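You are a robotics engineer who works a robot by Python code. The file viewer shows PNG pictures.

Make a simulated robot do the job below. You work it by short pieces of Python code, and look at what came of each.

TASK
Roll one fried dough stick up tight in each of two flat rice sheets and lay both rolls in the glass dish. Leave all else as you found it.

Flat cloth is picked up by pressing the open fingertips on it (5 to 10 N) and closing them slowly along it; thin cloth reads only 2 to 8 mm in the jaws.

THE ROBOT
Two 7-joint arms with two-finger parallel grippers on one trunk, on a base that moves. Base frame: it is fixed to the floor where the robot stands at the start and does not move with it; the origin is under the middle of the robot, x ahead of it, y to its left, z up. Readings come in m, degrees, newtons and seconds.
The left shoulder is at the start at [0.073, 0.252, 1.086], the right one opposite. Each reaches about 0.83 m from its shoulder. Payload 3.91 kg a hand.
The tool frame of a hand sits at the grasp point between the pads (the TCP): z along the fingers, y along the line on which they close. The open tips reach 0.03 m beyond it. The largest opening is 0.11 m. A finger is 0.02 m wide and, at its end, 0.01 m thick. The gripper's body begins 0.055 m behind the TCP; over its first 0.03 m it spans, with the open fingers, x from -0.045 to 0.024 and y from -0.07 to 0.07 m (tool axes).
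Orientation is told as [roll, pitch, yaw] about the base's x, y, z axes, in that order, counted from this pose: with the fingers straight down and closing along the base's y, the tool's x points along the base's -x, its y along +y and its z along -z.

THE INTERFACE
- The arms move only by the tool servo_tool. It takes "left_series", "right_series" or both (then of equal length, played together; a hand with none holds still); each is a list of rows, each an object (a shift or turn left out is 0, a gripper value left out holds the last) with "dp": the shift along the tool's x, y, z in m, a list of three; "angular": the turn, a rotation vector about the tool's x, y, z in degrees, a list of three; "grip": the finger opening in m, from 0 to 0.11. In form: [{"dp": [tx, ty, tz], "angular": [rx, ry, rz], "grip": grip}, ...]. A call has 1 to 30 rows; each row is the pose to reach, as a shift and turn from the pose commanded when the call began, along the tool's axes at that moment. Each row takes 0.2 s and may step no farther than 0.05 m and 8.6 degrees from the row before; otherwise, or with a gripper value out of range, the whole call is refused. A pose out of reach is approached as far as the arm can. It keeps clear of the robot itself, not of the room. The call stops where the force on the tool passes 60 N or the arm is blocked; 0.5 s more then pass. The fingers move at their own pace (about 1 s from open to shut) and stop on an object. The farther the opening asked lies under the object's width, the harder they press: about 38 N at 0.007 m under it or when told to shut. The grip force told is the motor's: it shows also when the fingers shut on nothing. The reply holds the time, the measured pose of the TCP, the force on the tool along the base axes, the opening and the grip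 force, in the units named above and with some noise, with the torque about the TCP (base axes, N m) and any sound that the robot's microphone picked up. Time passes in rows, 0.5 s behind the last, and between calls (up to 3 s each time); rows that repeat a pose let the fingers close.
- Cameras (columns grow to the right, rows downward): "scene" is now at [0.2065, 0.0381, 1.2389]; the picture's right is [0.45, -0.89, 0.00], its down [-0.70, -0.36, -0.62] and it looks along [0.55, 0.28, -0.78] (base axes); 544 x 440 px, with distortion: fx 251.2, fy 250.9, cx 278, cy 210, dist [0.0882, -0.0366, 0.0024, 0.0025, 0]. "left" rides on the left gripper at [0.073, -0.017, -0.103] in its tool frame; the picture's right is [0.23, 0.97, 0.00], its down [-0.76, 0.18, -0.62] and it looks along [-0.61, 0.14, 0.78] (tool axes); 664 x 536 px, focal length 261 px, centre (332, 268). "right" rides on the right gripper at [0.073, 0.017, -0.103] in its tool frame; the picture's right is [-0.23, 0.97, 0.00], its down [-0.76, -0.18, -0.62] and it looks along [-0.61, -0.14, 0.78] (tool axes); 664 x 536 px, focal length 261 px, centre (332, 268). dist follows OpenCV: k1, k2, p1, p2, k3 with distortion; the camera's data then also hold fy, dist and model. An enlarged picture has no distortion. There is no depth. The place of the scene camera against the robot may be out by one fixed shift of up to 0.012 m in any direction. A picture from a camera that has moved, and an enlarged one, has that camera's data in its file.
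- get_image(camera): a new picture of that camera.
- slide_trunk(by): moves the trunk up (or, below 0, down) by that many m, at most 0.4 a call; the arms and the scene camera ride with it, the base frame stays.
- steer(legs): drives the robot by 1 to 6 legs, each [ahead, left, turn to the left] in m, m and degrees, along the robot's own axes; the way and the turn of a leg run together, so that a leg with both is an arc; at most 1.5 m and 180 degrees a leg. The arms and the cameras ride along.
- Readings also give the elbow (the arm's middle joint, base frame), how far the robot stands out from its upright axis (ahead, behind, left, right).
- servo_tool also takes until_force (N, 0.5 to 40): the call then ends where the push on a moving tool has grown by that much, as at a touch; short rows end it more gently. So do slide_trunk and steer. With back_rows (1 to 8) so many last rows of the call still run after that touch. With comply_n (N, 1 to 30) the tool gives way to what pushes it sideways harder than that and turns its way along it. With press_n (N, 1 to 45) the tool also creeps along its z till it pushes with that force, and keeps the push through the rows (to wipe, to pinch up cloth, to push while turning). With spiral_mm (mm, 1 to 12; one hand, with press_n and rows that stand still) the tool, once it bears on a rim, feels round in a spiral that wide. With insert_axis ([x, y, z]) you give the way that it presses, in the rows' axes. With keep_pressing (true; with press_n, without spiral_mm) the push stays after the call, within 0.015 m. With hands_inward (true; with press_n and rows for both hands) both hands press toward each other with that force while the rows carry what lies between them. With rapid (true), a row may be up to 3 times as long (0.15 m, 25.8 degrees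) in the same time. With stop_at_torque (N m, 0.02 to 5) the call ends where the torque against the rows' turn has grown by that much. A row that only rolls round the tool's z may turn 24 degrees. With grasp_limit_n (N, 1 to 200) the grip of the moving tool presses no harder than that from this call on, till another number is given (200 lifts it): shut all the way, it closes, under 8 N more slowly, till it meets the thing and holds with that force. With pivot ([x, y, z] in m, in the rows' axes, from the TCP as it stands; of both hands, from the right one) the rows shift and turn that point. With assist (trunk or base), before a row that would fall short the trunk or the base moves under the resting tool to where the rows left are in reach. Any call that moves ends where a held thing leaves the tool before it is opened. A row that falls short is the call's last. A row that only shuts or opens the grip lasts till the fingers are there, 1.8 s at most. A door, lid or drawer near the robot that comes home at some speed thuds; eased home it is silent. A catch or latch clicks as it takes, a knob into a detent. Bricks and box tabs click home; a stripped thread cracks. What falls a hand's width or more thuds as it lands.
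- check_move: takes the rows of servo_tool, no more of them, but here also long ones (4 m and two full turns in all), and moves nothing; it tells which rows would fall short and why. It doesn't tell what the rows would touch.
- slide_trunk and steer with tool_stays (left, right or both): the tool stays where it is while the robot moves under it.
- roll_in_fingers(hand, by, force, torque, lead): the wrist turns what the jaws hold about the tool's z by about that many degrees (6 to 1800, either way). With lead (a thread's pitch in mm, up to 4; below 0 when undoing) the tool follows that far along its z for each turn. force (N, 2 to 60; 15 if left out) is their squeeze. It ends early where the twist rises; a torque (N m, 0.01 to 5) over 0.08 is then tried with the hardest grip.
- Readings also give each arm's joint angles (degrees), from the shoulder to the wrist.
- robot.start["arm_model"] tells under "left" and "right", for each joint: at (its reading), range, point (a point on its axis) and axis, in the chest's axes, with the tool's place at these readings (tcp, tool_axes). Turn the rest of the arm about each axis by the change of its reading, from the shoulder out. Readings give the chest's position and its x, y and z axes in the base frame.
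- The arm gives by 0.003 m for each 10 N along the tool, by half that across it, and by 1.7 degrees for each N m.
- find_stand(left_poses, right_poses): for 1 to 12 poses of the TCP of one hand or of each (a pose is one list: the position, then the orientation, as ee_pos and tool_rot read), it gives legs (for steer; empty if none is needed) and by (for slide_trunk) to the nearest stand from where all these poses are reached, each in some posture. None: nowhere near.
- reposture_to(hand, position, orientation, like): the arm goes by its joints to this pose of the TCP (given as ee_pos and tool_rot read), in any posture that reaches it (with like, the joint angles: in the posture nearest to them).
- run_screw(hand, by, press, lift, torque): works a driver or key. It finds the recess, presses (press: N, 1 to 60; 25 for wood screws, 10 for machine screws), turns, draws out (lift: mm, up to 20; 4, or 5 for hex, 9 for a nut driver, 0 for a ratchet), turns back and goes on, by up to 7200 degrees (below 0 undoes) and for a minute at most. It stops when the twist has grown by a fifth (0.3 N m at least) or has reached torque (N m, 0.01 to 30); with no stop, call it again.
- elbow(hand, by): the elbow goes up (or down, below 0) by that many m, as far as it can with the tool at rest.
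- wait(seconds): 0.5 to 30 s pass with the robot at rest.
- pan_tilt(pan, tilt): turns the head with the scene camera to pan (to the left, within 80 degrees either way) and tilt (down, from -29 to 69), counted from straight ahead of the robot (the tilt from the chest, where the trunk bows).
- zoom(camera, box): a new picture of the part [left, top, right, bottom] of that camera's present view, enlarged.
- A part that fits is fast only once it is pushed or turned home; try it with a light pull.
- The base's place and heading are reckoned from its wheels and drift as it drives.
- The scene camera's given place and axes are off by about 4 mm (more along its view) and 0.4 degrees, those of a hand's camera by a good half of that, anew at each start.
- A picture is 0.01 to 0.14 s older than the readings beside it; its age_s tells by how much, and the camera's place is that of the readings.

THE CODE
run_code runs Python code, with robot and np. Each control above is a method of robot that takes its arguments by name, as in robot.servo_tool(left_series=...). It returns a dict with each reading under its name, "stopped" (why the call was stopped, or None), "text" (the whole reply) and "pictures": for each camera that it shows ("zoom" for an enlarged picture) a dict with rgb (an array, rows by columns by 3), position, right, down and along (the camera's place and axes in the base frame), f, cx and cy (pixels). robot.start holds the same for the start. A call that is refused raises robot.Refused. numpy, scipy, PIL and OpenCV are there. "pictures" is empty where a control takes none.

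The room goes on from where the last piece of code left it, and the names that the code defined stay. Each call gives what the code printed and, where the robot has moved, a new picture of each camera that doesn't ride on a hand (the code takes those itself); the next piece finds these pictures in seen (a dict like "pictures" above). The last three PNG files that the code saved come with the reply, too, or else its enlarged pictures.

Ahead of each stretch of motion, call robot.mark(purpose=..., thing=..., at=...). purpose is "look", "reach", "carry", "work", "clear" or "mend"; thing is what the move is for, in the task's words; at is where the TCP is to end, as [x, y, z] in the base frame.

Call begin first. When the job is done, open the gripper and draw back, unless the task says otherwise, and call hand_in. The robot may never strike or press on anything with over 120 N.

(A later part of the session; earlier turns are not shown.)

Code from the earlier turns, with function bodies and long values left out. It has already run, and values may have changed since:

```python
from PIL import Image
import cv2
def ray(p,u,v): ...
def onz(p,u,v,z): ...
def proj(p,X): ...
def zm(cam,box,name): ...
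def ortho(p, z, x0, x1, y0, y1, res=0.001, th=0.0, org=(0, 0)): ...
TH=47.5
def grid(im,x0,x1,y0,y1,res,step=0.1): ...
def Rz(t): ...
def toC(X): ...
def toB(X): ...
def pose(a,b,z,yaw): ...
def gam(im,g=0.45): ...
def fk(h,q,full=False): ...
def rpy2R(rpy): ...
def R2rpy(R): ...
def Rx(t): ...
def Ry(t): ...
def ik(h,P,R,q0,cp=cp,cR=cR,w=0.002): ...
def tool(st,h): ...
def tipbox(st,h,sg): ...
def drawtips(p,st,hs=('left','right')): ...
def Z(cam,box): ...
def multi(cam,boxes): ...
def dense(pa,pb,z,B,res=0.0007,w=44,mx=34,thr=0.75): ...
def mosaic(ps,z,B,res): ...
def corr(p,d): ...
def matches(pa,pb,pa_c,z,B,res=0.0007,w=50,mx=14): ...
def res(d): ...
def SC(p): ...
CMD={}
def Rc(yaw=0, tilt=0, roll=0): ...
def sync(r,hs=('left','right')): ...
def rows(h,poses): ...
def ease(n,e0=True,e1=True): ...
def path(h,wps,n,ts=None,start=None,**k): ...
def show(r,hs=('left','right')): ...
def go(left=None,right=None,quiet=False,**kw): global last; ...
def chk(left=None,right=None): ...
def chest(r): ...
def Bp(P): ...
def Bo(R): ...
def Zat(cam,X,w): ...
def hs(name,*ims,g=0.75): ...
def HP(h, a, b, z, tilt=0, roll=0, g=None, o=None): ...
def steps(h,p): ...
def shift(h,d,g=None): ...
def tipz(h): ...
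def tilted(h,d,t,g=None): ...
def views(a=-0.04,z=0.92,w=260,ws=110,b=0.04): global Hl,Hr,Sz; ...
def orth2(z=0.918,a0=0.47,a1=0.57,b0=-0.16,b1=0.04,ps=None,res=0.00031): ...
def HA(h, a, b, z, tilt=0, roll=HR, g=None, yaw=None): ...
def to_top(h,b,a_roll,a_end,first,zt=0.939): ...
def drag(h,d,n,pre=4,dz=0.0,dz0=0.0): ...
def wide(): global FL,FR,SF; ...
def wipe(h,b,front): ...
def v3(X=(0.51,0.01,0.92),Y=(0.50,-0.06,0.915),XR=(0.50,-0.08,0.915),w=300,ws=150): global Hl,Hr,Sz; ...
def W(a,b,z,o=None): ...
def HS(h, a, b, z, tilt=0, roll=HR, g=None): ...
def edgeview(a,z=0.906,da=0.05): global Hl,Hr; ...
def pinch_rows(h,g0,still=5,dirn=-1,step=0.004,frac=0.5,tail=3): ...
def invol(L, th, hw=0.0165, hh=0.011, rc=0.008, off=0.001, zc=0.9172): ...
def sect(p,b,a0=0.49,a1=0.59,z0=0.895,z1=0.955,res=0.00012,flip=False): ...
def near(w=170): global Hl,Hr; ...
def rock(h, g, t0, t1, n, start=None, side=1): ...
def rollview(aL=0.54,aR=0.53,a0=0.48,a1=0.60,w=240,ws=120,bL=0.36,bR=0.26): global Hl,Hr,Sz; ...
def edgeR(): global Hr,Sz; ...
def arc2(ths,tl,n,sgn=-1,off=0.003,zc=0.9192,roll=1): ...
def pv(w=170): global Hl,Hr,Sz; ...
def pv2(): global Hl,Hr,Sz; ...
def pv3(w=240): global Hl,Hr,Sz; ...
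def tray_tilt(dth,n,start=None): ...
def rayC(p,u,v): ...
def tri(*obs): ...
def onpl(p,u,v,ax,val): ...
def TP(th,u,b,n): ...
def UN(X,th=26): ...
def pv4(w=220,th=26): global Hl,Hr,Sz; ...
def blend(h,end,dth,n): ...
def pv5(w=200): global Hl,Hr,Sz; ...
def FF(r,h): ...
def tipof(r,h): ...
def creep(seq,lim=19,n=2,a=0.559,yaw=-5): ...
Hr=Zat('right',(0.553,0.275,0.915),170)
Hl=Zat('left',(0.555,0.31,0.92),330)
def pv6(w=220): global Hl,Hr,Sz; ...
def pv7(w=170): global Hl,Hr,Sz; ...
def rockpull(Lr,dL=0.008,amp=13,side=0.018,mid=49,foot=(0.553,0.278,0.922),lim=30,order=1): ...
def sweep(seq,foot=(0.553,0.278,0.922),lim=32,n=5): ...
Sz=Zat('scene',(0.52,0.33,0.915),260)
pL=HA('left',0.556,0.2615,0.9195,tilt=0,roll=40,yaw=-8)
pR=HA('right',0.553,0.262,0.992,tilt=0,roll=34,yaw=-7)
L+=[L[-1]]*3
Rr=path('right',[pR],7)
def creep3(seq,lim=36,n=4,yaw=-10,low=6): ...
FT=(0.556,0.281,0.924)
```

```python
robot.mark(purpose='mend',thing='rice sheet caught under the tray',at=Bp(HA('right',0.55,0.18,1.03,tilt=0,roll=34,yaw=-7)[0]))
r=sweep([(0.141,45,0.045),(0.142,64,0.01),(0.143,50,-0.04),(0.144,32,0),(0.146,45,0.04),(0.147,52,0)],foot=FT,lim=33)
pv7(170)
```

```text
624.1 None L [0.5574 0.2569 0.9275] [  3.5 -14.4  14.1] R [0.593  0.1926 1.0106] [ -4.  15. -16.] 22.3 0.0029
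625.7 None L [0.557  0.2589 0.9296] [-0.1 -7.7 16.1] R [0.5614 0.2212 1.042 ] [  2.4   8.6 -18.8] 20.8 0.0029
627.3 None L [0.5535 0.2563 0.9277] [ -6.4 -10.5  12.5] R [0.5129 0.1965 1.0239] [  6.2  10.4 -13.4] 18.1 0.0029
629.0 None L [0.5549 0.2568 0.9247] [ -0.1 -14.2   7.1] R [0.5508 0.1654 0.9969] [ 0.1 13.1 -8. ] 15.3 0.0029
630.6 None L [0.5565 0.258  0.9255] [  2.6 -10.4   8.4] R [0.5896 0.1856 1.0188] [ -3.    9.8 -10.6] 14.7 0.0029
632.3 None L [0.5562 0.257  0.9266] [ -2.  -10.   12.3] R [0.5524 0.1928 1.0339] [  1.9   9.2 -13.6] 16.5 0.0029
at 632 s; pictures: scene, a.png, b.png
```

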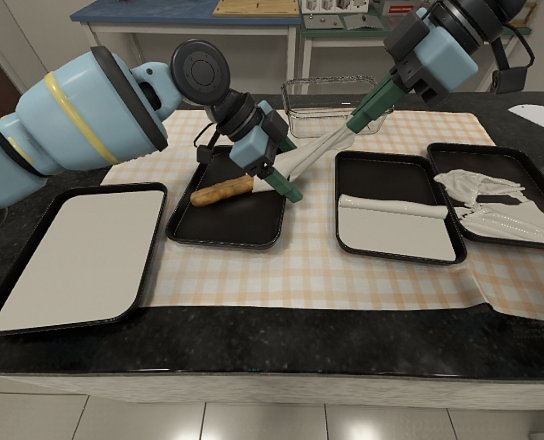

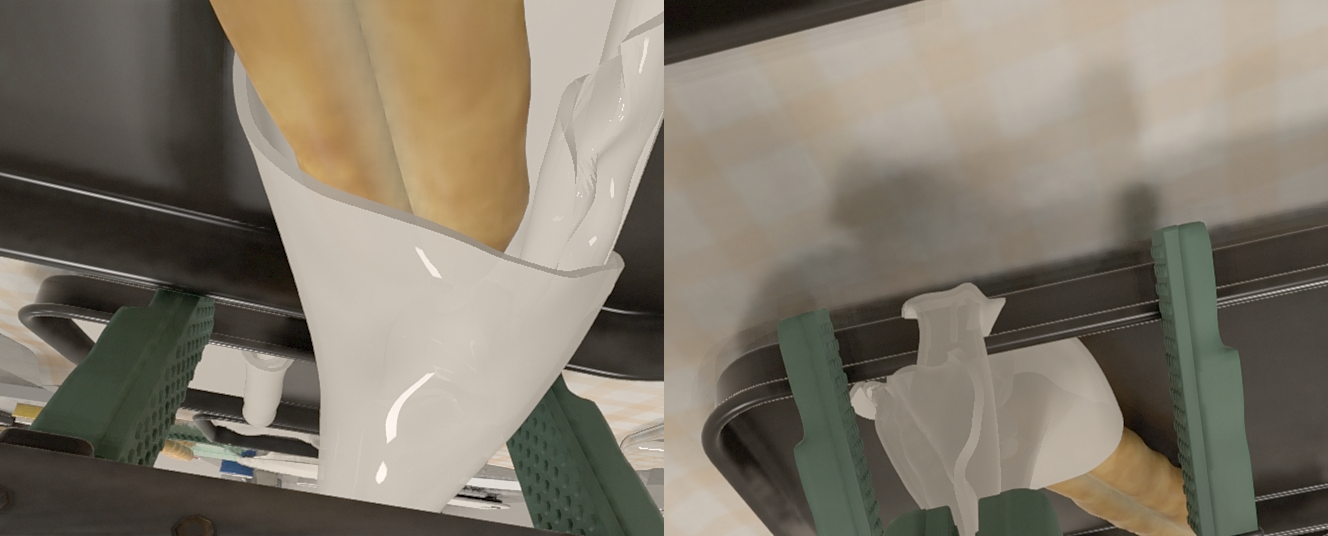

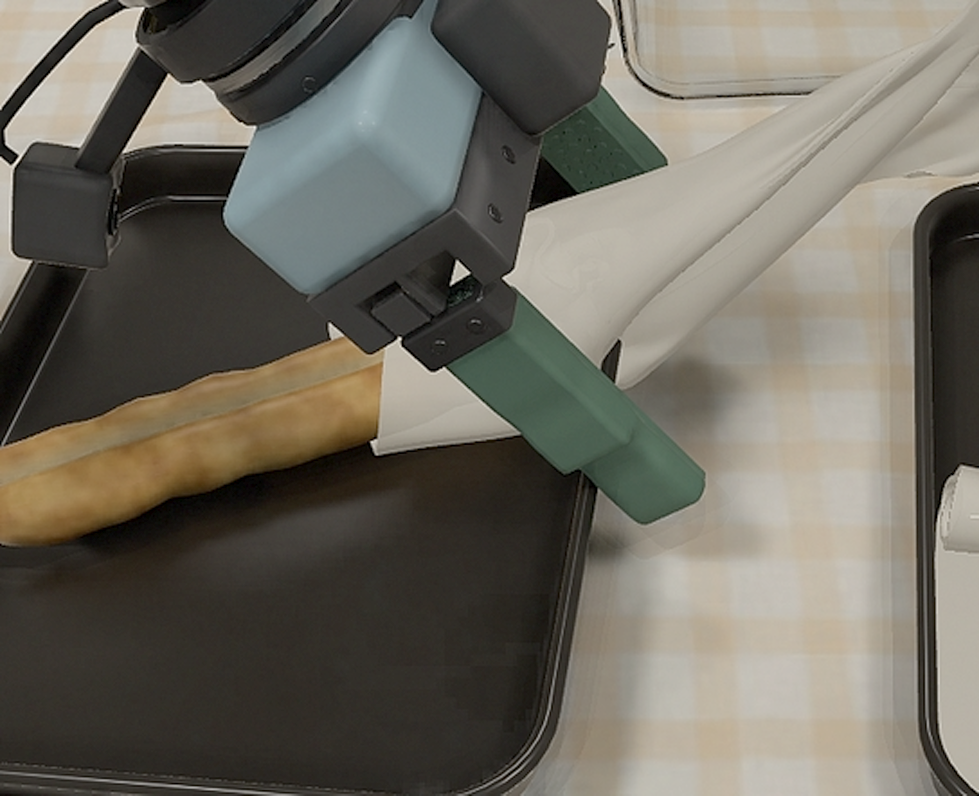

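```python
robot.mark(purpose='mend',thing='rice sheet caught under the tray',at=Bp(HA('right',0.55,0.17,1.04,tilt=0,roll=34,yaw=-7)[0]))
r=sweep([(0.153,45,-0.04),(0.156,32,0),(0.158,45,0.045),(0.160,60,0.0),(0.162,45,0)],foot=FT,lim=33)
pv7(170)
```

```text
633.9 None L [0.552  0.2558 0.9272] [ -7.7 -13.2  12.6] R [0.5145 0.1801 1.0223] [  6.2  14.4 -15. ] 21.7 0.0029
635.7 None L [0.5552 0.2554 0.9259] [ -0.9 -14.8   8.1] R [0.5517 0.1545 1.0033] [ 0.8 14.5 -8.9] 17.0 0.0029
637.2 None L [0.558  0.2588 0.9258] [ 2.4 -9.2 10.1] R [0.5958 0.1789 1.0263] [ -2.5  10.7 -11.2] 15.7 0.0029
638.7 None L [0.5556 0.2589 0.9269] [-2.4 -7.  10.7] R [0.5524 0.2024 1.0574] [  2.2   6.  -12.9] 14.4 0.0029
640.2 None L [0.5555 0.2587 0.9256] [-2.1 -9.7  9.2] R [0.5501 0.17   1.0333] [  2.    9.5 -10. ] 13.9 0.0029
at 640 s; pictures: scene, a.png, b.png
```

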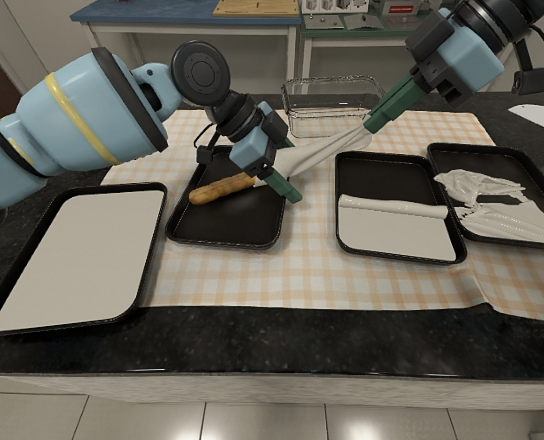

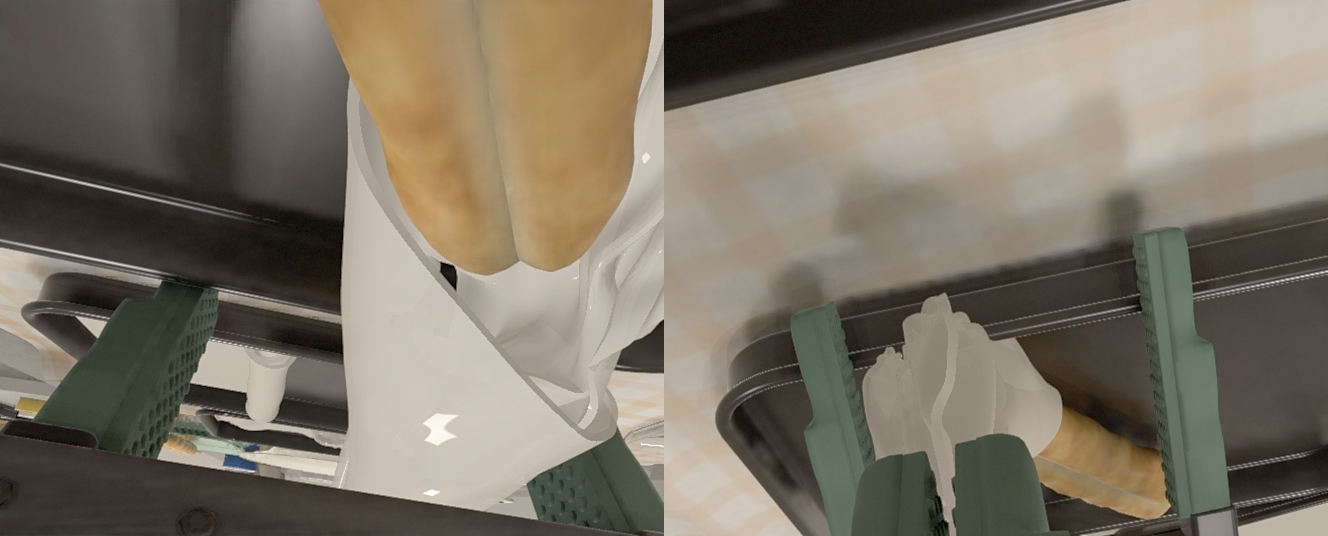

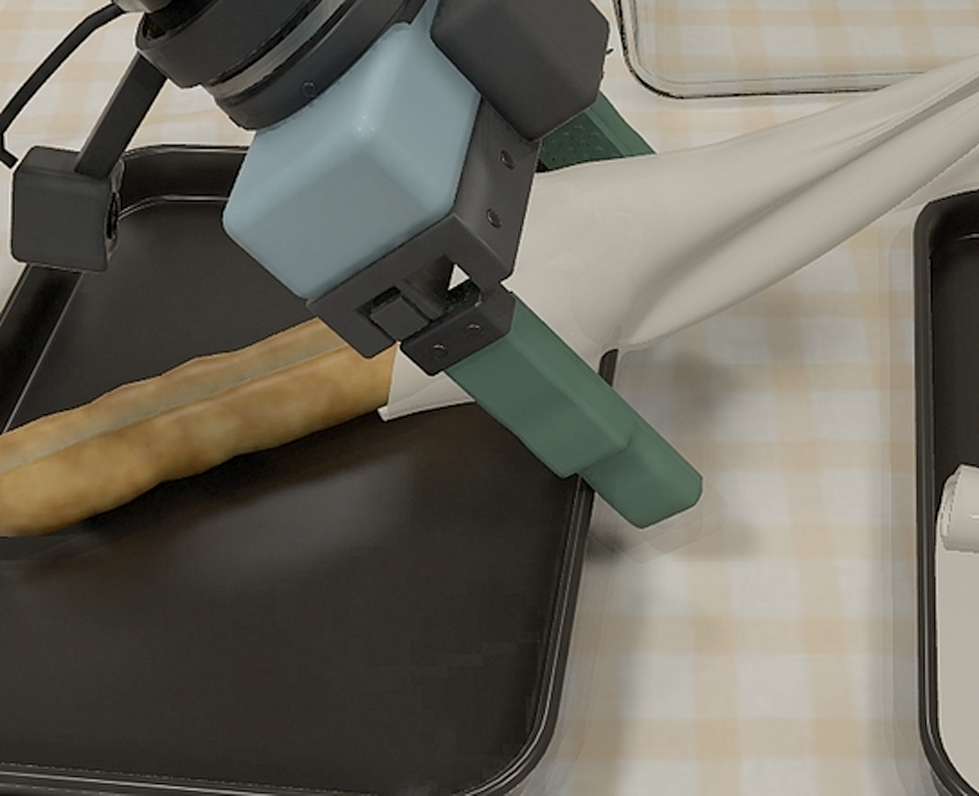

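```python
robot.mark(purpose='mend',thing='rice sheet caught under the tray',at=Bp(HA('right',0.55,0.17,1.06,tilt=0,roll=34,yaw=-7)[0]))
r=sweep([(0.168,47,-0.02),(0.173,38,0),(0.177,48,0.03),(0.180,55,0.0)],foot=FT,lim=33,n=4)
pv7(170)
```

```text
641.3 None L [0.5548 0.2564 0.9267] [ -3.4 -12.   11.2] R [0.533  0.1696 1.0392] [  4.   11.2 -13.3] 17.8 0.0029
642.6 None L [0.5571 0.2622 0.9213] [ 0.1 -0.7  0.1] R [0.5522 0.1436 1.0314] [ 1.  -0.5 -0.3] 1.2 0.0029
at 643 s; pictures: scene, a.png, b.png
```

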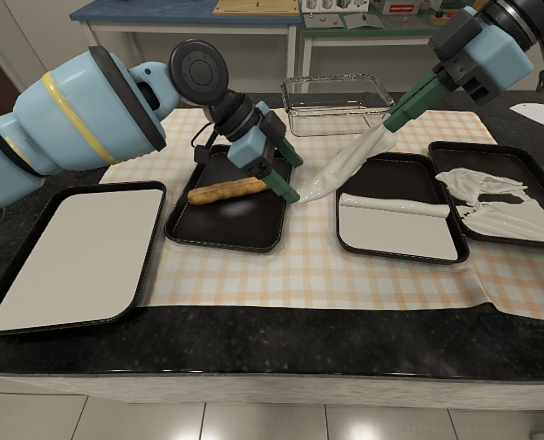

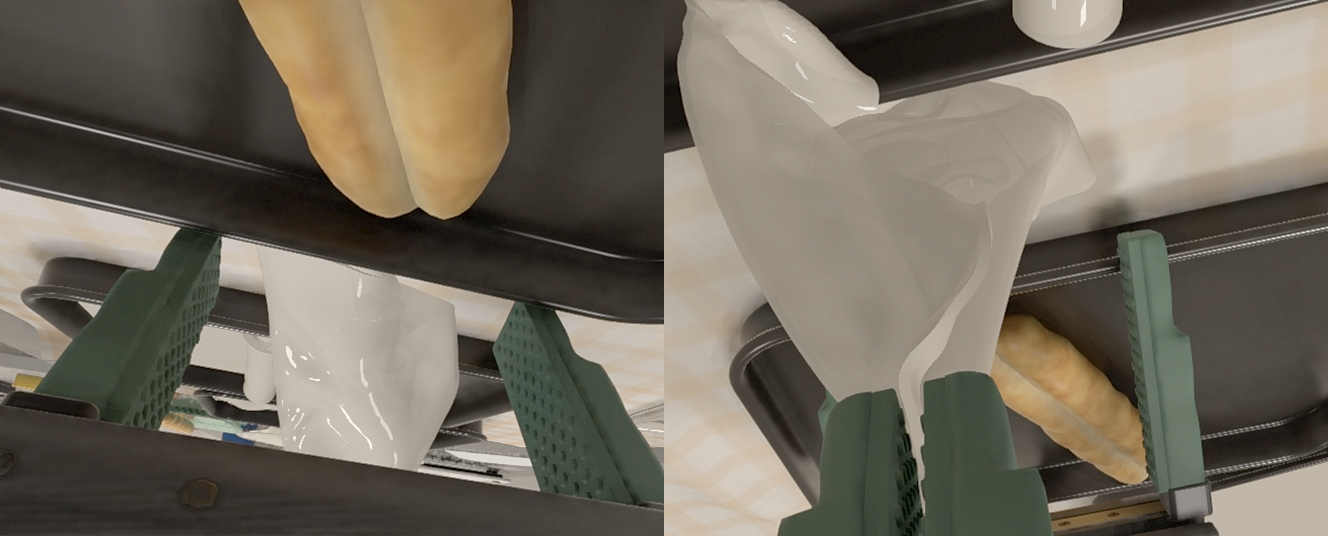

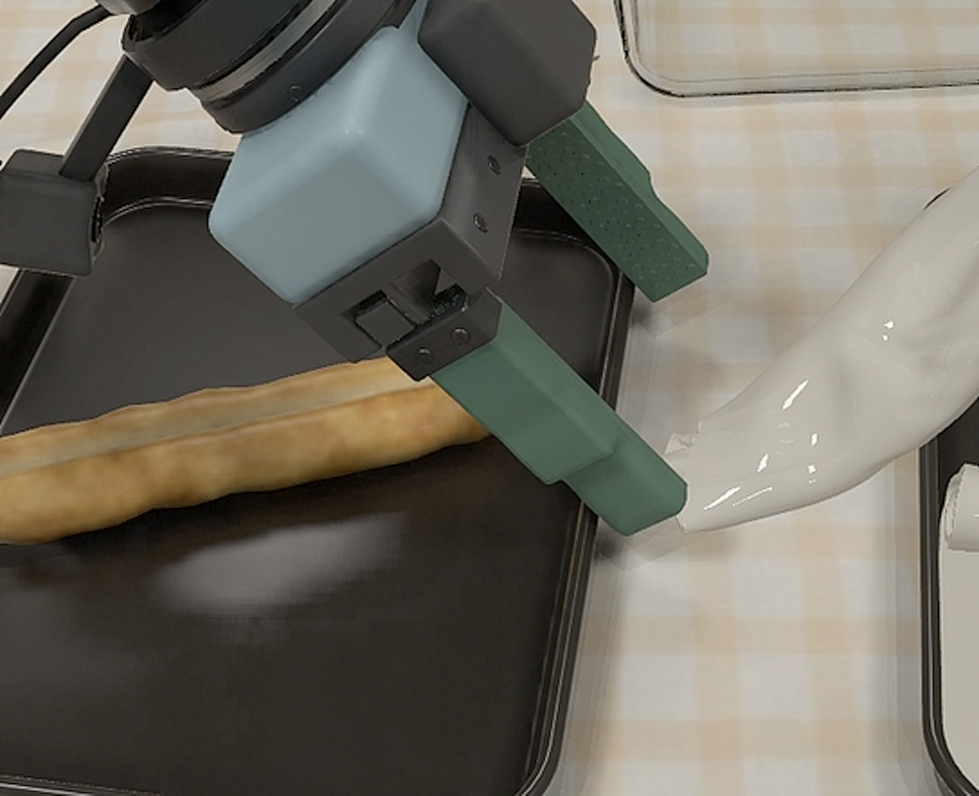

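```python
wR=[HA('right',0.55,0.19,1.085,tilt=0,roll=34,yaw=-7),HA('right',0.52,0.245,1.125,tilt=0,roll=40,yaw=-5)]
wL=[HA('left',0.556,0.272,0.945,tilt=0,roll=40,yaw=-8),HA('left',0.53,0.37,0.99,tilt=0,roll=40,yaw=-5),HA('left',0.50,0.42,1.02,tilt=0,roll=42,yaw=-3)]
L=path('left',wL,18);Rr=path('right',wR,18)
print(steps('left',L),steps('right',Rr));chk(left=L,right=Rr)
robot.mark(purpose='mend',thing='rice sheet, to spread it again',at=Bp(Rr[-1][0]))
r=go(left=L,right=Rr)
r=robot.wait(seconds=1.5);last=r
def pv8(X=(0.52,0.245,1.04),w=260,wl=420,wr=500):
    global Hl,Hr,Sz
    Hr=Zat('right',X,wr);Hl=Zat('left',X,wl);hs('a.png',Hl,Hr,g=0.8)
    Sz=Zat('scene',X,w);hs('b.png',cv2.resize(Sz['rgb'],None,fx=1.8,fy=1.8,interpolation=cv2.INTER_CUBIC),g=0.9)
pv8()
```

```text
(np.float64(0.017489634583758067), np.float64(0.6235785054691364)) (np.float64(0.011080466108444657), np.float64(1.1620698824519569))
every row is in reach
t 646.9 stopped: None ["left joints allow a turn about the tool's z of: [140.0, -240.0]", "right joints allow a turn about the tool's z of: [220.0, -150.0]", 'stops so far: 1, the hardest at 82 N']
  left P [0.5016 0.44   1.0434] tip [0.5007 0.42   1.0211] z [-0.0321 -0.6671 -0.7443] F [ 1.   1.2 -0.1] T [ 0.    0.   -0.04] gap 0.081 0.1 q [115.  47. -66. 103. 116. -76. -36.]
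  right P [0.5174 0.2252 1.146 ] tip [0.5192 0.2445 1.1231] z [ 0.0603  0.6426 -0.7638] F [ 0.8  0.7 -0.7] T [-0.01  0.02  0.01] gap 0.0029 38.0 q [127.  36. -64.  94. 114. -82. -21.]
at 649 s; pictures: scene, a.png, b.png
```

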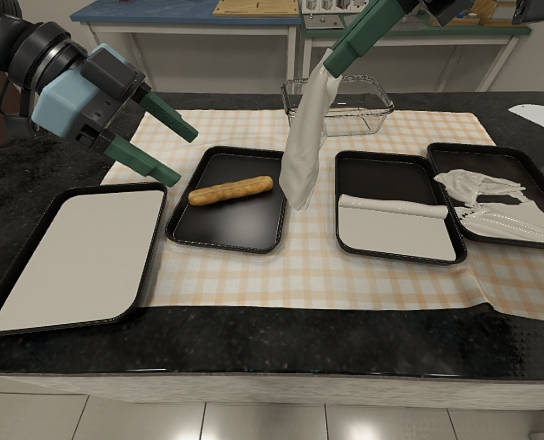

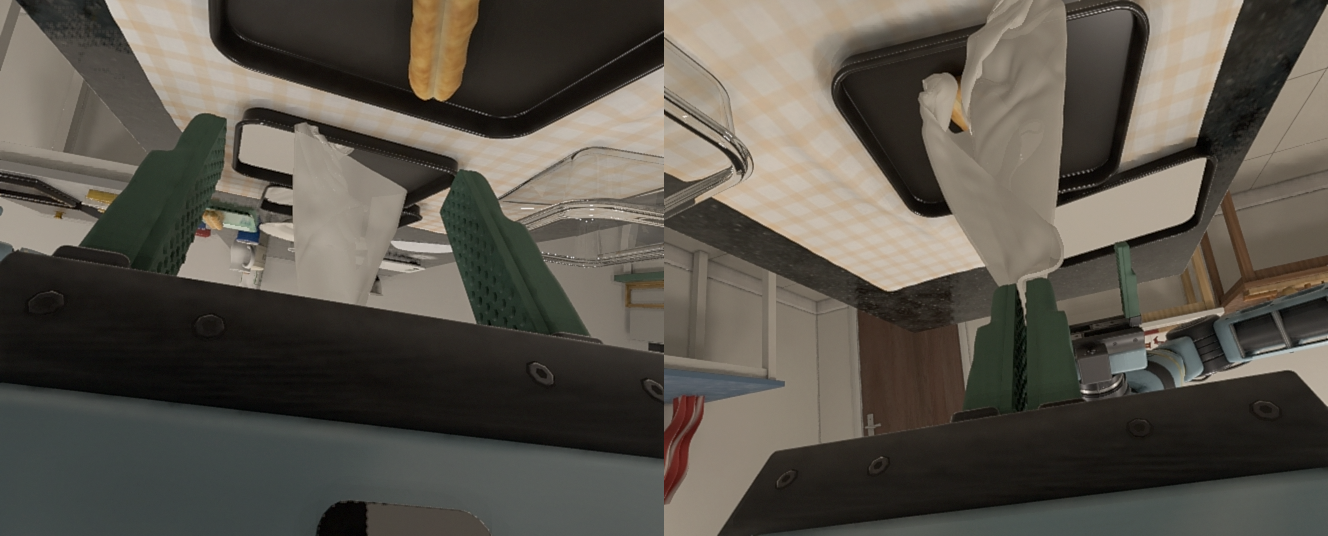

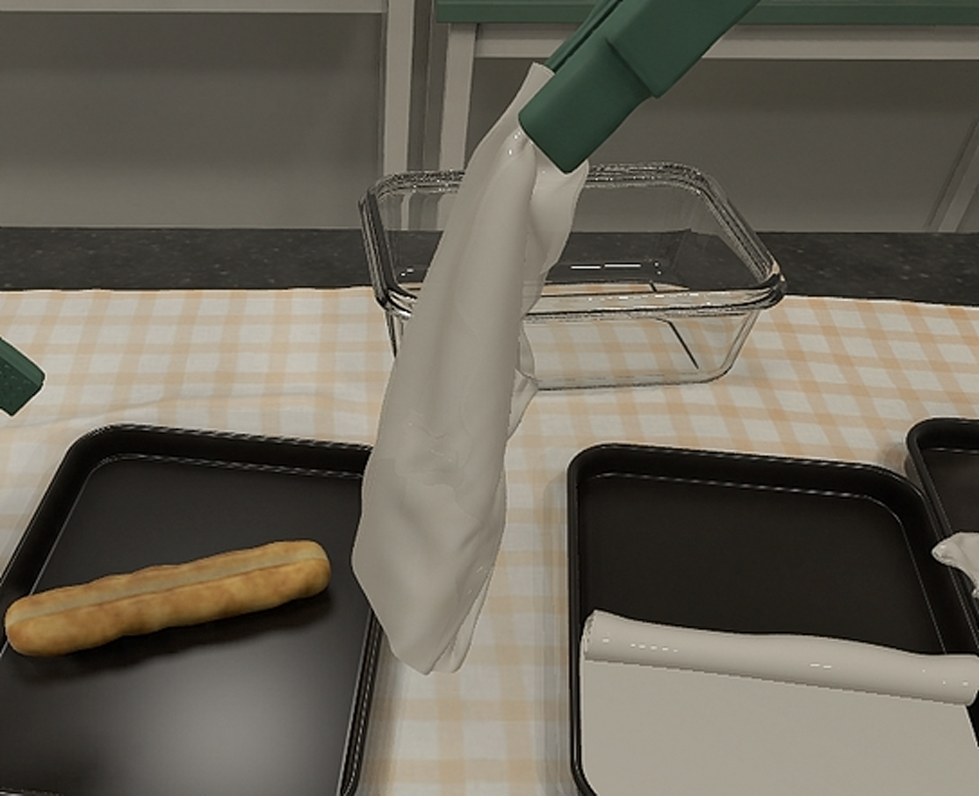

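```python
Hr=Zat('right',(0.53,0.255,1.02),300);Hl=Zat('left',(0.53,0.255,0.975),200)
hs('a.png',cv2.resize(Hr['rgb'],None,fx=1.7,fy=1.7,interpolation=cv2.INTER_CUBIC),g=0.9)
hs('b.png',cv2.resize(Hl['rgb'],None,fx=1.5,fy=1.5,interpolation=cv2.INTER_CUBIC),g=0.9)
Sf=SC(robot.get_image(camera='scene')['pictures']['scene'])
B2=(0.24,1.10,-0.2,1.05)
Image.fromarray(grid(gam(ortho(Sf,0.903,*B2,0.0012,TH),0.6),*B2,0.0012,0.1)).save('o.png')
```

```text
at 649 s; pictures: a.png, b.png, o.png
```

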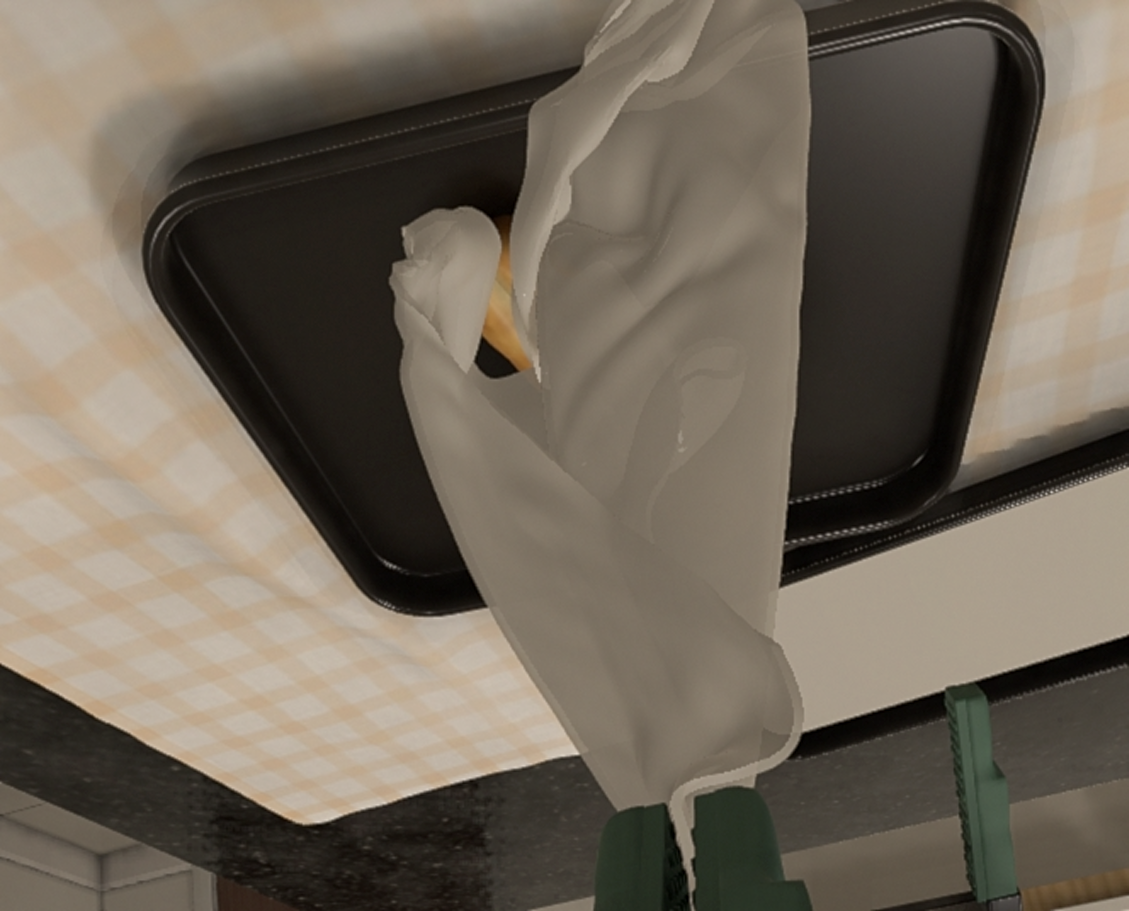

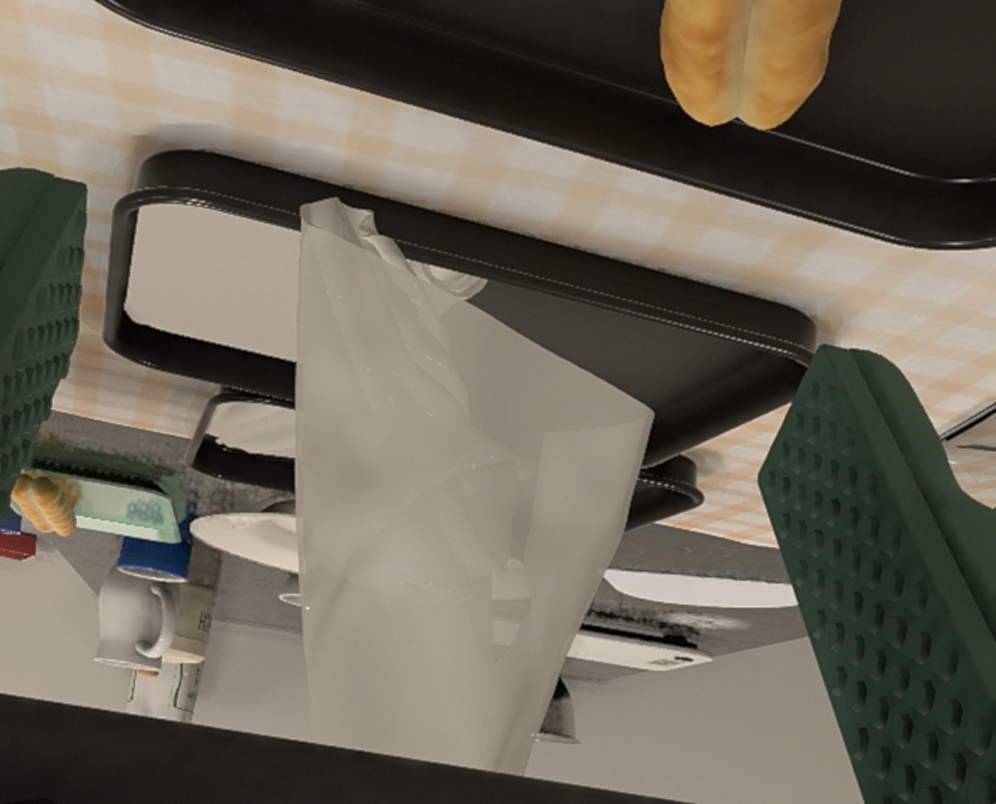

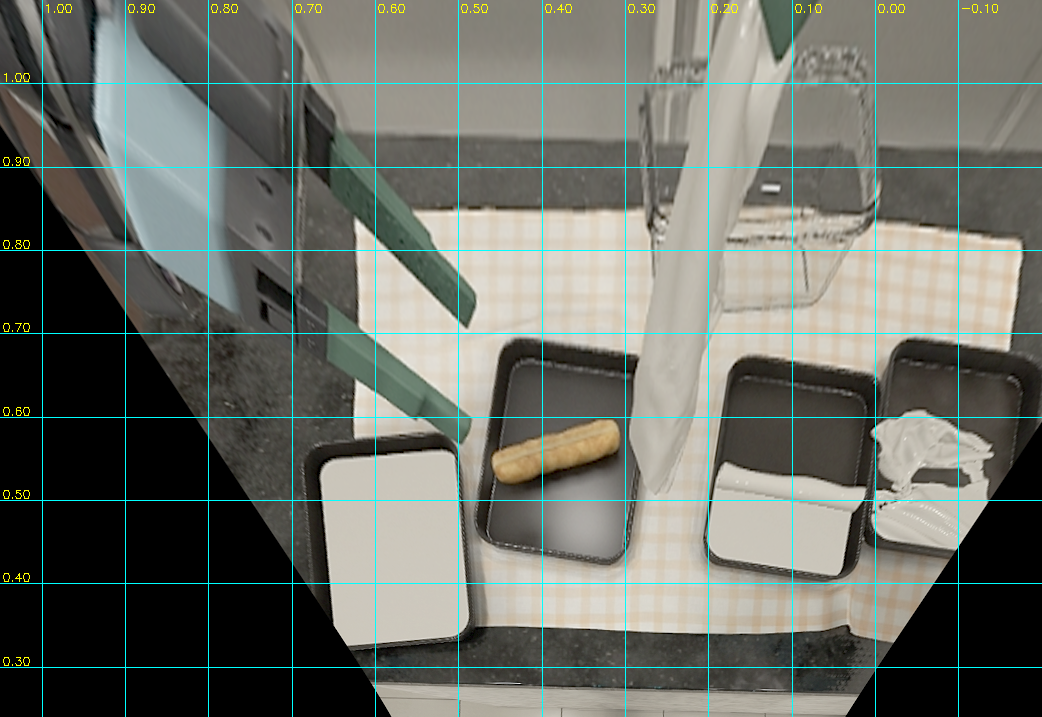

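```python
Sz=Zat('scene',(0.52,0.255,1.04),200)
hs('c.png',cv2.resize(Sz['rgb'],None,fx=2,fy=2,interpolation=cv2.INTER_CUBIC),g=1.0)
Hr2=Zat('right',(0.52,0.255,0.97),220)
hs('a.png',cv2.resize(Hr2['rgb'],None,fx=1.6,fy=1.6,interpolation=cv2.INTER_CUBIC),g=1.0)
for uv in [(335,198),(655,413),(545,432)]:
    print('L',uv,[np.round(onpl(Hl,uv[0]/1.5,uv[1]/1.5,1,b),3) for b in (0.23,0.255,0.28)])
for uv in [(440,210),(490,378),(800,720),(690,380)]:
    print('R',uv,[np.round(onpl(Hr,uv[0]/1.7,uv[1]/1.7,1,b),3) for b in (0.21,0.23,0.255,0.28)])
```

```text
L (335, 198) [array([0.48 , 0.23 , 0.918]), array([0.481, 0.255, 0.929]), array([0.482, 0.28 , 0.941])]
L (655, 413) [array([0.575, 0.23 , 0.962]), array([0.569, 0.255, 0.97 ]), array([0.563, 0.28 , 0.978])]
L (545, 432) [array([0.546, 0.23 , 0.972]), array([0.542, 0.255, 0.98 ]), array([0.538, 0.28 , 0.987])]
R (440, 210) [array([0.533, 0.21 , 1.032]), array([0.541, 0.23 , 1.005]), array([0.551, 0.255, 0.971]), array([0.562, 0.28 , 0.937])]
R (490, 378) [array([0.529, 0.21 , 1.063]), array([0.536, 0.23 , 1.041]), array([0.545, 0.255, 1.014]), array([0.554, 0.28 , 0.988])]
R (800, 720) [array([0.496, 0.21 , 1.123]), array([0.497, 0.23 , 1.113]), array([0.499, 0.255, 1.1  ]), array([0.5  , 0.28 , 1.088])]
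R (690, 380) [array([0.502, 0.21 , 1.074]), array([0.504, 0.23 , 1.054]), array([0.507, 0.255, 1.03 ]), array([0.51 , 0.28 , 1.006])]
at 649 s; pictures: c.png, a.png
```

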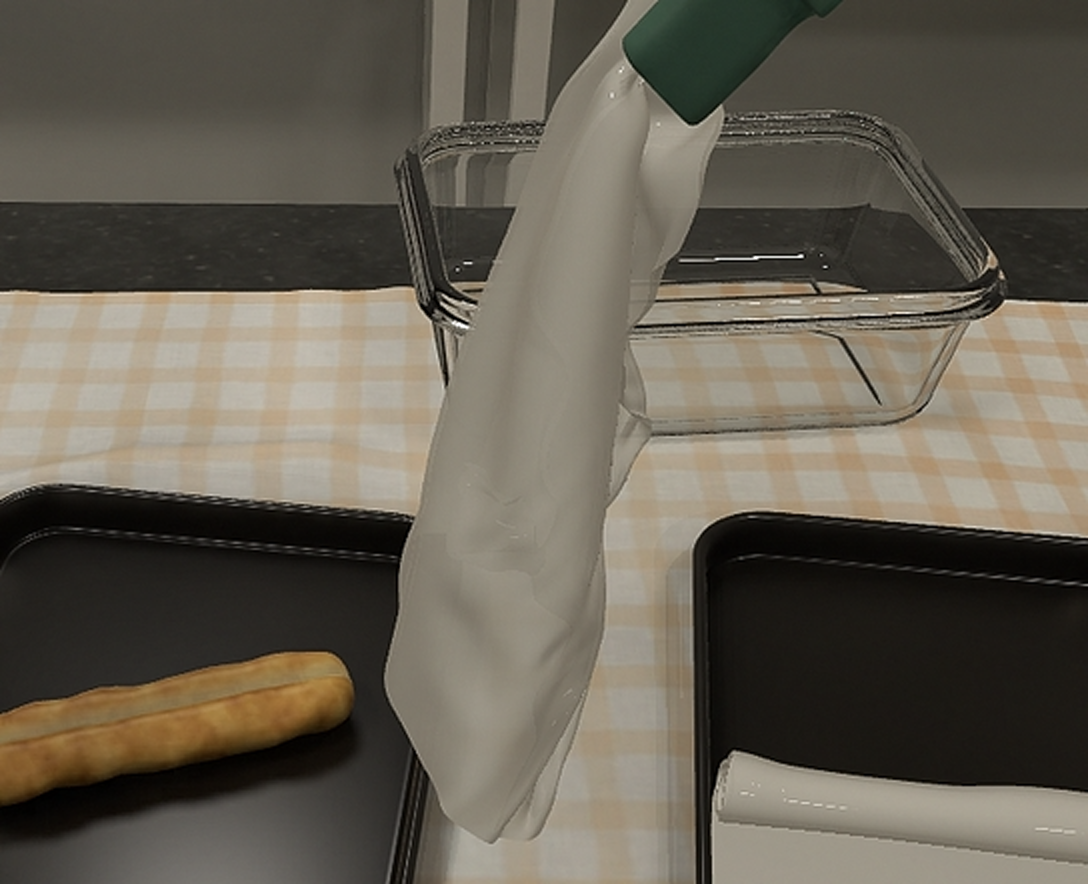

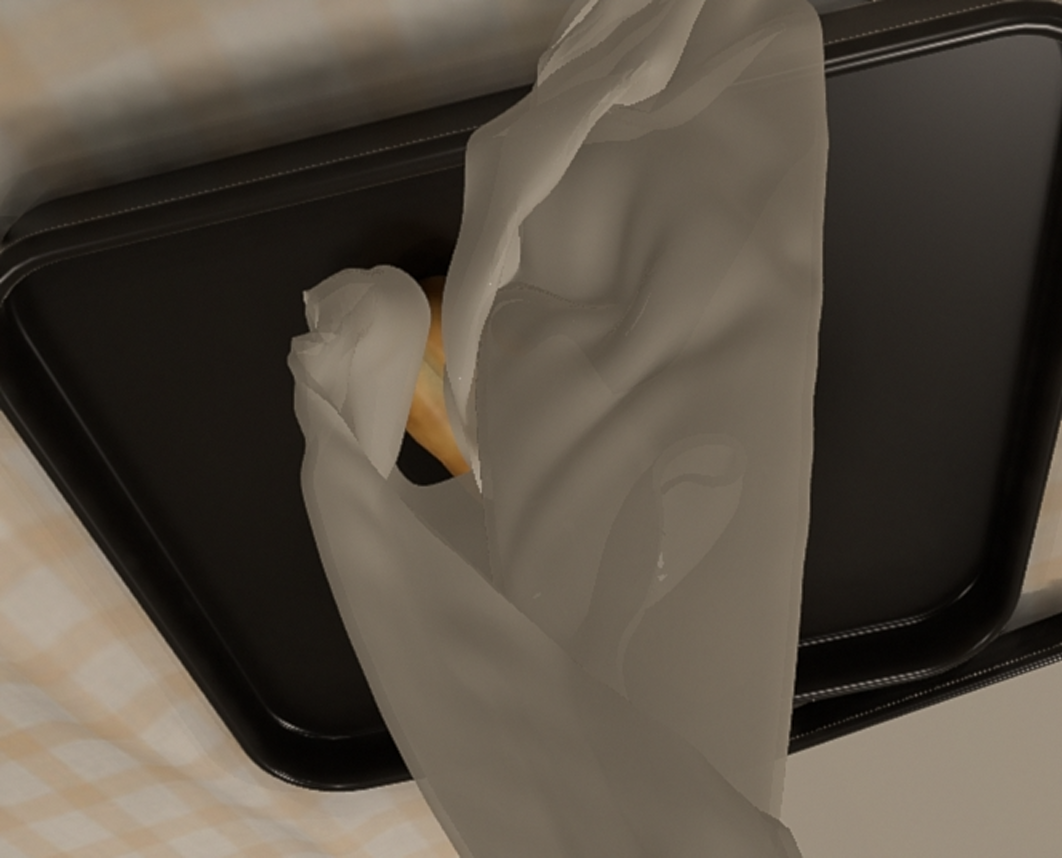

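```python
robot.mark(purpose='look',thing='counter and floor on the left',at=Bp(CMD['right'][0]))
r=robot.pan_tilt(pan=50,tilt=50)
pp=r['pictures']['scene'] if 'scene' in r['pictures'] else robot.get_image(camera='scene')['pictures']['scene']
B2=(0.1,1.10,0.4,1.5)
Image.fromarray(grid(gam(ortho(pp,0.901,*B2,0.0012,TH),0.5),*B2,0.0012,0.1)).save('o.png')
B3=(-0.7,0.6,0.3,2.2)
Image.fromarray(grid(gam(ortho(pp,0.0,*B3,0.002,TH),0.7),*B3,0.002,0.2)).save('a.png')
Image.fromarray(gam(cv2.resize(pp['rgb'],None,fx=1.8,fy=1.8),0.6)).save('b.png')
```

```text
at 650 s; pictures: scene, o.png, a.png, b.png
```

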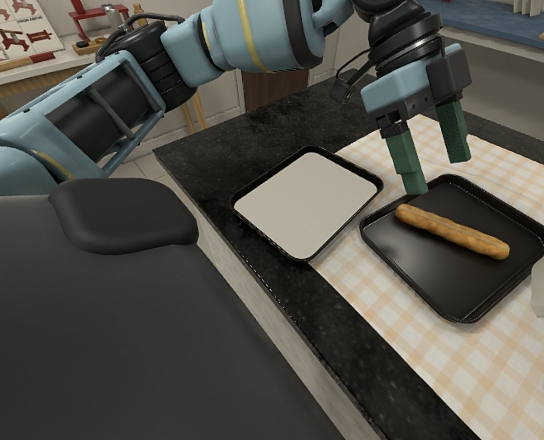

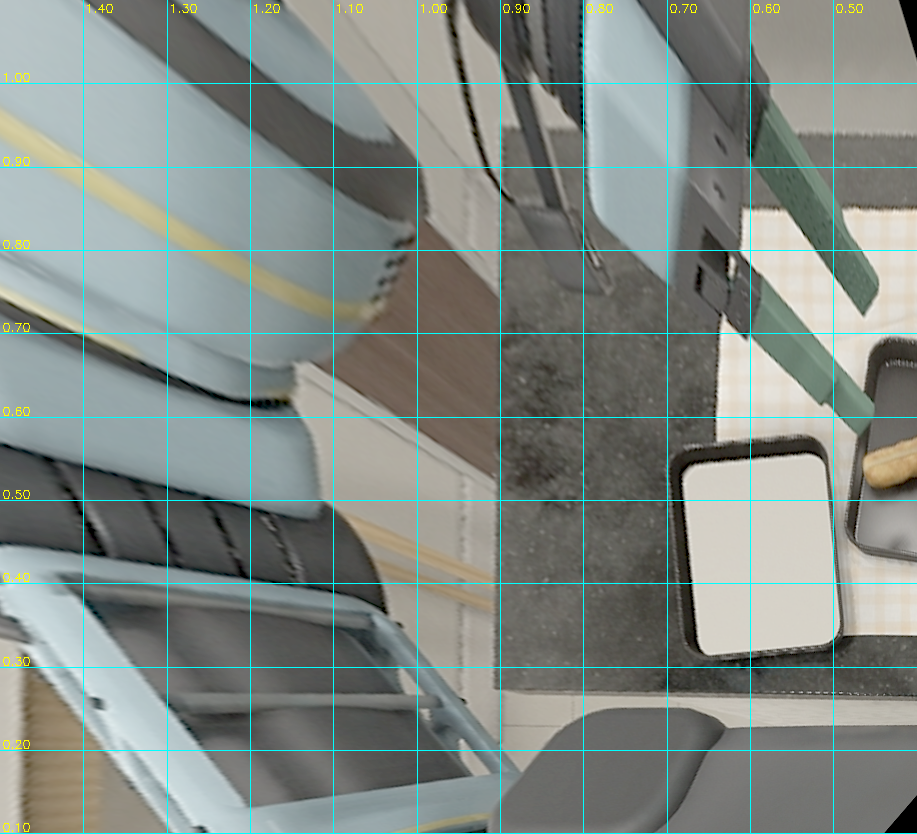

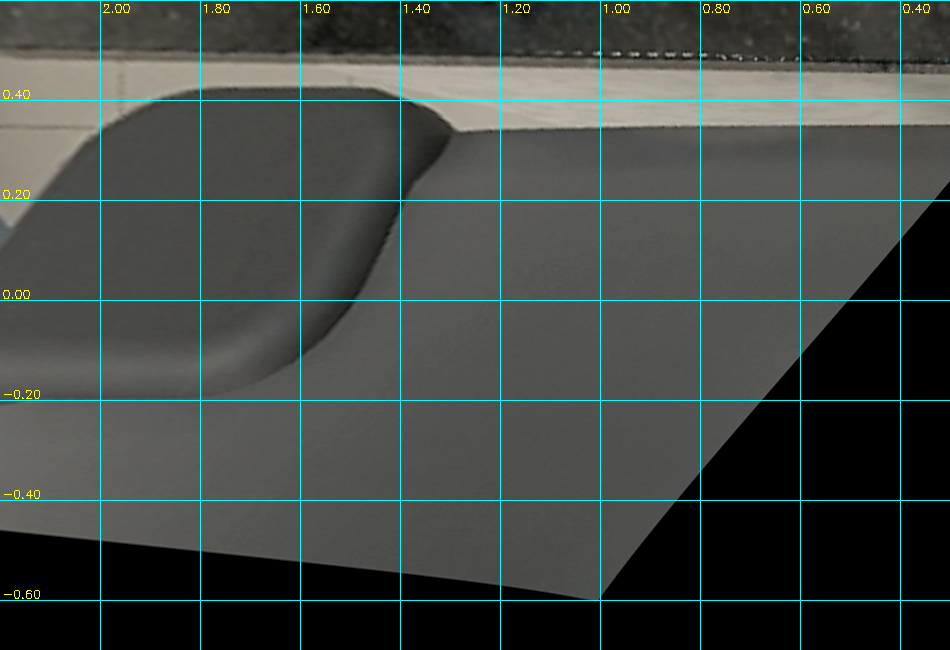

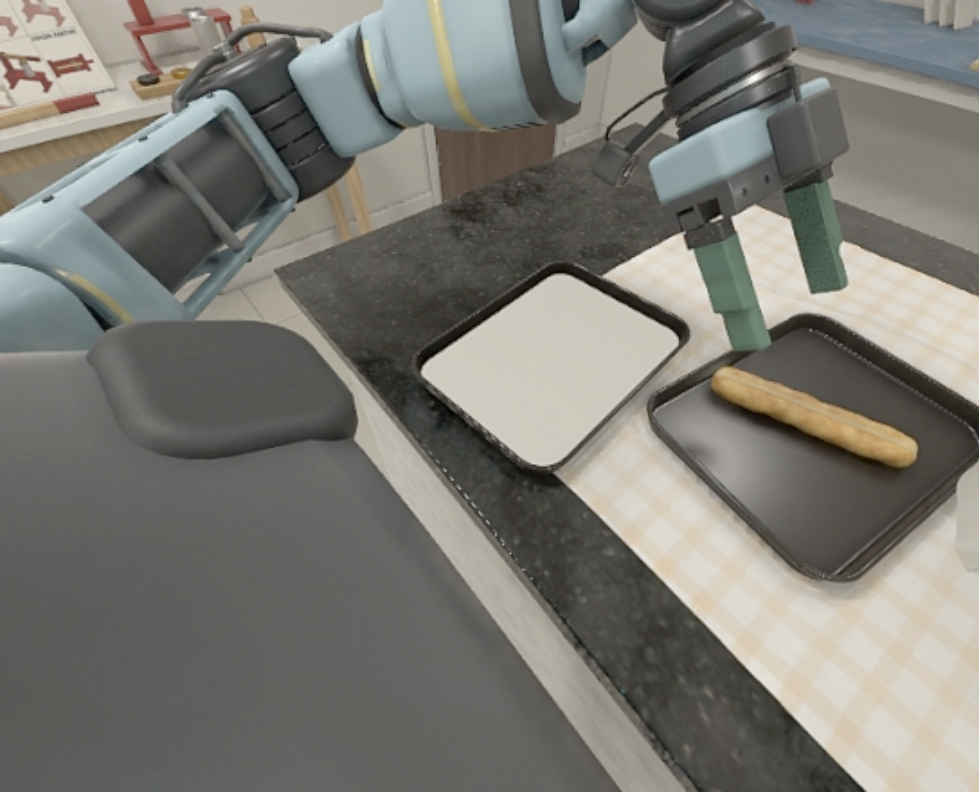

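```python
print({k:v for k,v in pp.items() if k!='rgb'})
def rayS(p,u,v):
    K=np.array([[p['f'],0,p['cx']],[0,p.get('fy',p['f']),p['cy']],[0,0,1]])
    x,y=cv2.undistortPoints(np.array([[[u,v]]],float),K,np.array(p.get('dist',[0]*5),float))[0,0]
    d=np.array(p['right'])*x+np.array(p['down'])*y+np.array(p['along']);return toC(np.array(p['position'])),toC(d)
for nm,uv,zs in [('table edge',(5,135),(0.72,0.8,0.9)),('table edge2',(160,100),(0.72,0.8,0.9)),('leg low',(362,232),(0,0.1,0.2)),('floor/wall',(255,272),(0,)),('floor',(270,310),(0,))]:
    o,d=rayS(pp,uv[0]/1.8,uv[1]/1.8);print(nm,[np.round(o+d*(z-o[2])/d[2],2) for z in zs])
r=robot.pan_tilt(pan=0,tilt=50);last=r
```

```text
{'position': array([-0.1524,  0.39  ,  1.2449]), 'right': array([0.9924, 0.1227, 0.    ]), 'down': array([ 0.094 , -0.7604, -0.6427]), 'along': array([-0.0789,  0.6378, -0.7661]), 'f': 251.2, 'cx': 278.0, 'cy': 210.0, 'fy': 250.9, 'dist': array([ 0.0882, -0.0366,  0.0024,  0.0025,  0.    ]), 'model': 'radial', 'age_s': 0.019}
table edge [array([0.03, 2.16, 0.72]), array([0.05, 1.89, 0.8 ]), array([0.08, 1.55, 0.9 ])]
table edge2 [array([0.4 , 2.15, 0.72]), array([0.37, 1.88, 0.8 ]), array([0.33, 1.54, 0.9 ])]
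leg low [array([0.95, 2.31, 0.  ]), array([0.89, 2.16, 0.1 ]), array([0.83, 2.  , 0.2 ])]
floor/wall [array([0.44, 2.33, 0.  ])]
floor [array([0.39, 2.05, 0.  ])]
at 652 s; pictures: scene
```

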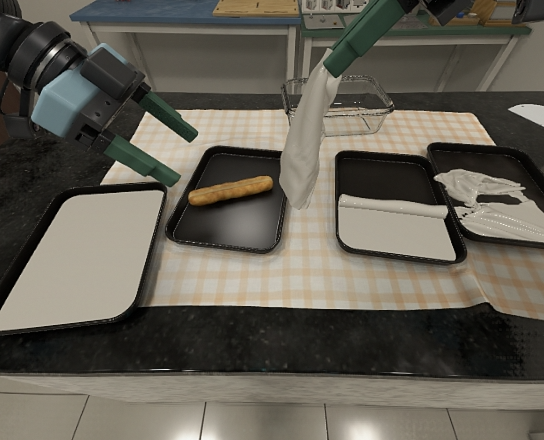

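```python
pR=HA('right',0.50,0.232,1.15,tilt=0,roll=32,yaw=-3)
pL=HA('left',0.47,0.56,1.06,tilt=0,roll=25,yaw=0)
robot.mark(purpose='mend',thing='rice sheet, to spread it again',at=Bp(pR[0]+np.array([0,0.48,0])))
L=path('left',[pL],9);Rr=path('right',[pR],9);print(steps('left',L));chk(left=L,right=Rr)
r=go(left=L,right=Rr)
r=robot.steer(legs=[[0,0.48,0]]);last=r;sync(r);show(r)
print([l for l in r['text'].split('\n') if l.startswith('robot x')]);x,y,hd=r['robot x, y, heading'];print(toC([x,y,0]),hd)
```

```text
(np.float64(0.0219733962672839), np.float64(2.6444155057382575))
every row is in reach
t 654.1 stopped: None ["left joints allow a turn about the tool's z of: [140.0, -220.0]", "right joints allow a turn about the tool's z of: [210.0, -150.0]", 'stops so far: 1, the hardest at 82 N']
  left P [0.4694 0.5738 1.0867] tip [0.4694 0.561  1.0596] z [-0.0005 -0.4258 -0.9048] F [-0.3  0.6 -0.4] T [-0.02  0.01 -0.01] gap 0.081 0.1 q [124.  60. -65. 104. 116. -98. -37.]
  right P [0.4982 0.2146 1.175 ] tip [0.499  0.2306 1.1497] z [ 0.0262  0.5352 -0.8443] F [-0.6 -0.4 -1.1] T [-0.04 -0.03 -0.04] gap 0.0029 38.3 q [133.  33. -64.  91. 115. -92. -20.]
t 658.8 stopped: None ['stops so far: 1, the hardest at 82 N']
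  left P [0.4712 1.0407 1.0865] tip [0.4713 1.0279 1.0594] z [ 0.0025 -0.4274 -0.9041] F [ 0.1  0.1 -0.1] T [-0.01  0.02 -0.01] gap 0.081 0.0 q [124.  60. -65. 104. 116. -98. -37.]
  right P [0.5017 0.6824 1.1735] tip [0.5024 0.6984 1.1481] z [ 0.0241  0.5338 -0.8453] F [-0.3  0.  -0.8] T [-0.05  0.04 -0.02] gap 0.0029 38.4 q [133.  33. -64.  91. 115. -92. -20.]
['robot x, y, heading: [-0.5671, 0.5238, 47.5]']
[0.0031 0.772  0.    ] 47.5
at 659 s; pictures: scene
```

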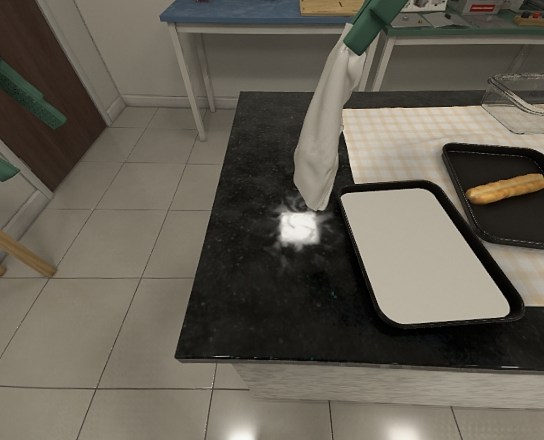

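```python
Sf=SC(robot.get_image(camera='scene')['pictures']['scene'])
print(toC(Sf['position']))
B2=(0.24,0.80,0.25,1.0)
Image.fromarray(grid(gam(ortho(Sf,0.901,*B2,0.0007,TH),0.55),*B2,0.0007,0.05)).save('o.png')
Sz=Zat('scene',(0.5,0.715,1.04),220);Hl=Zat('left',(0.5,0.72,1.03),160)
hs('a.png',Sz,Hl,g=0.9)
```

```text
[0.2312 0.7668 1.2361]
at 662 s; pictures: o.png, a.png
```

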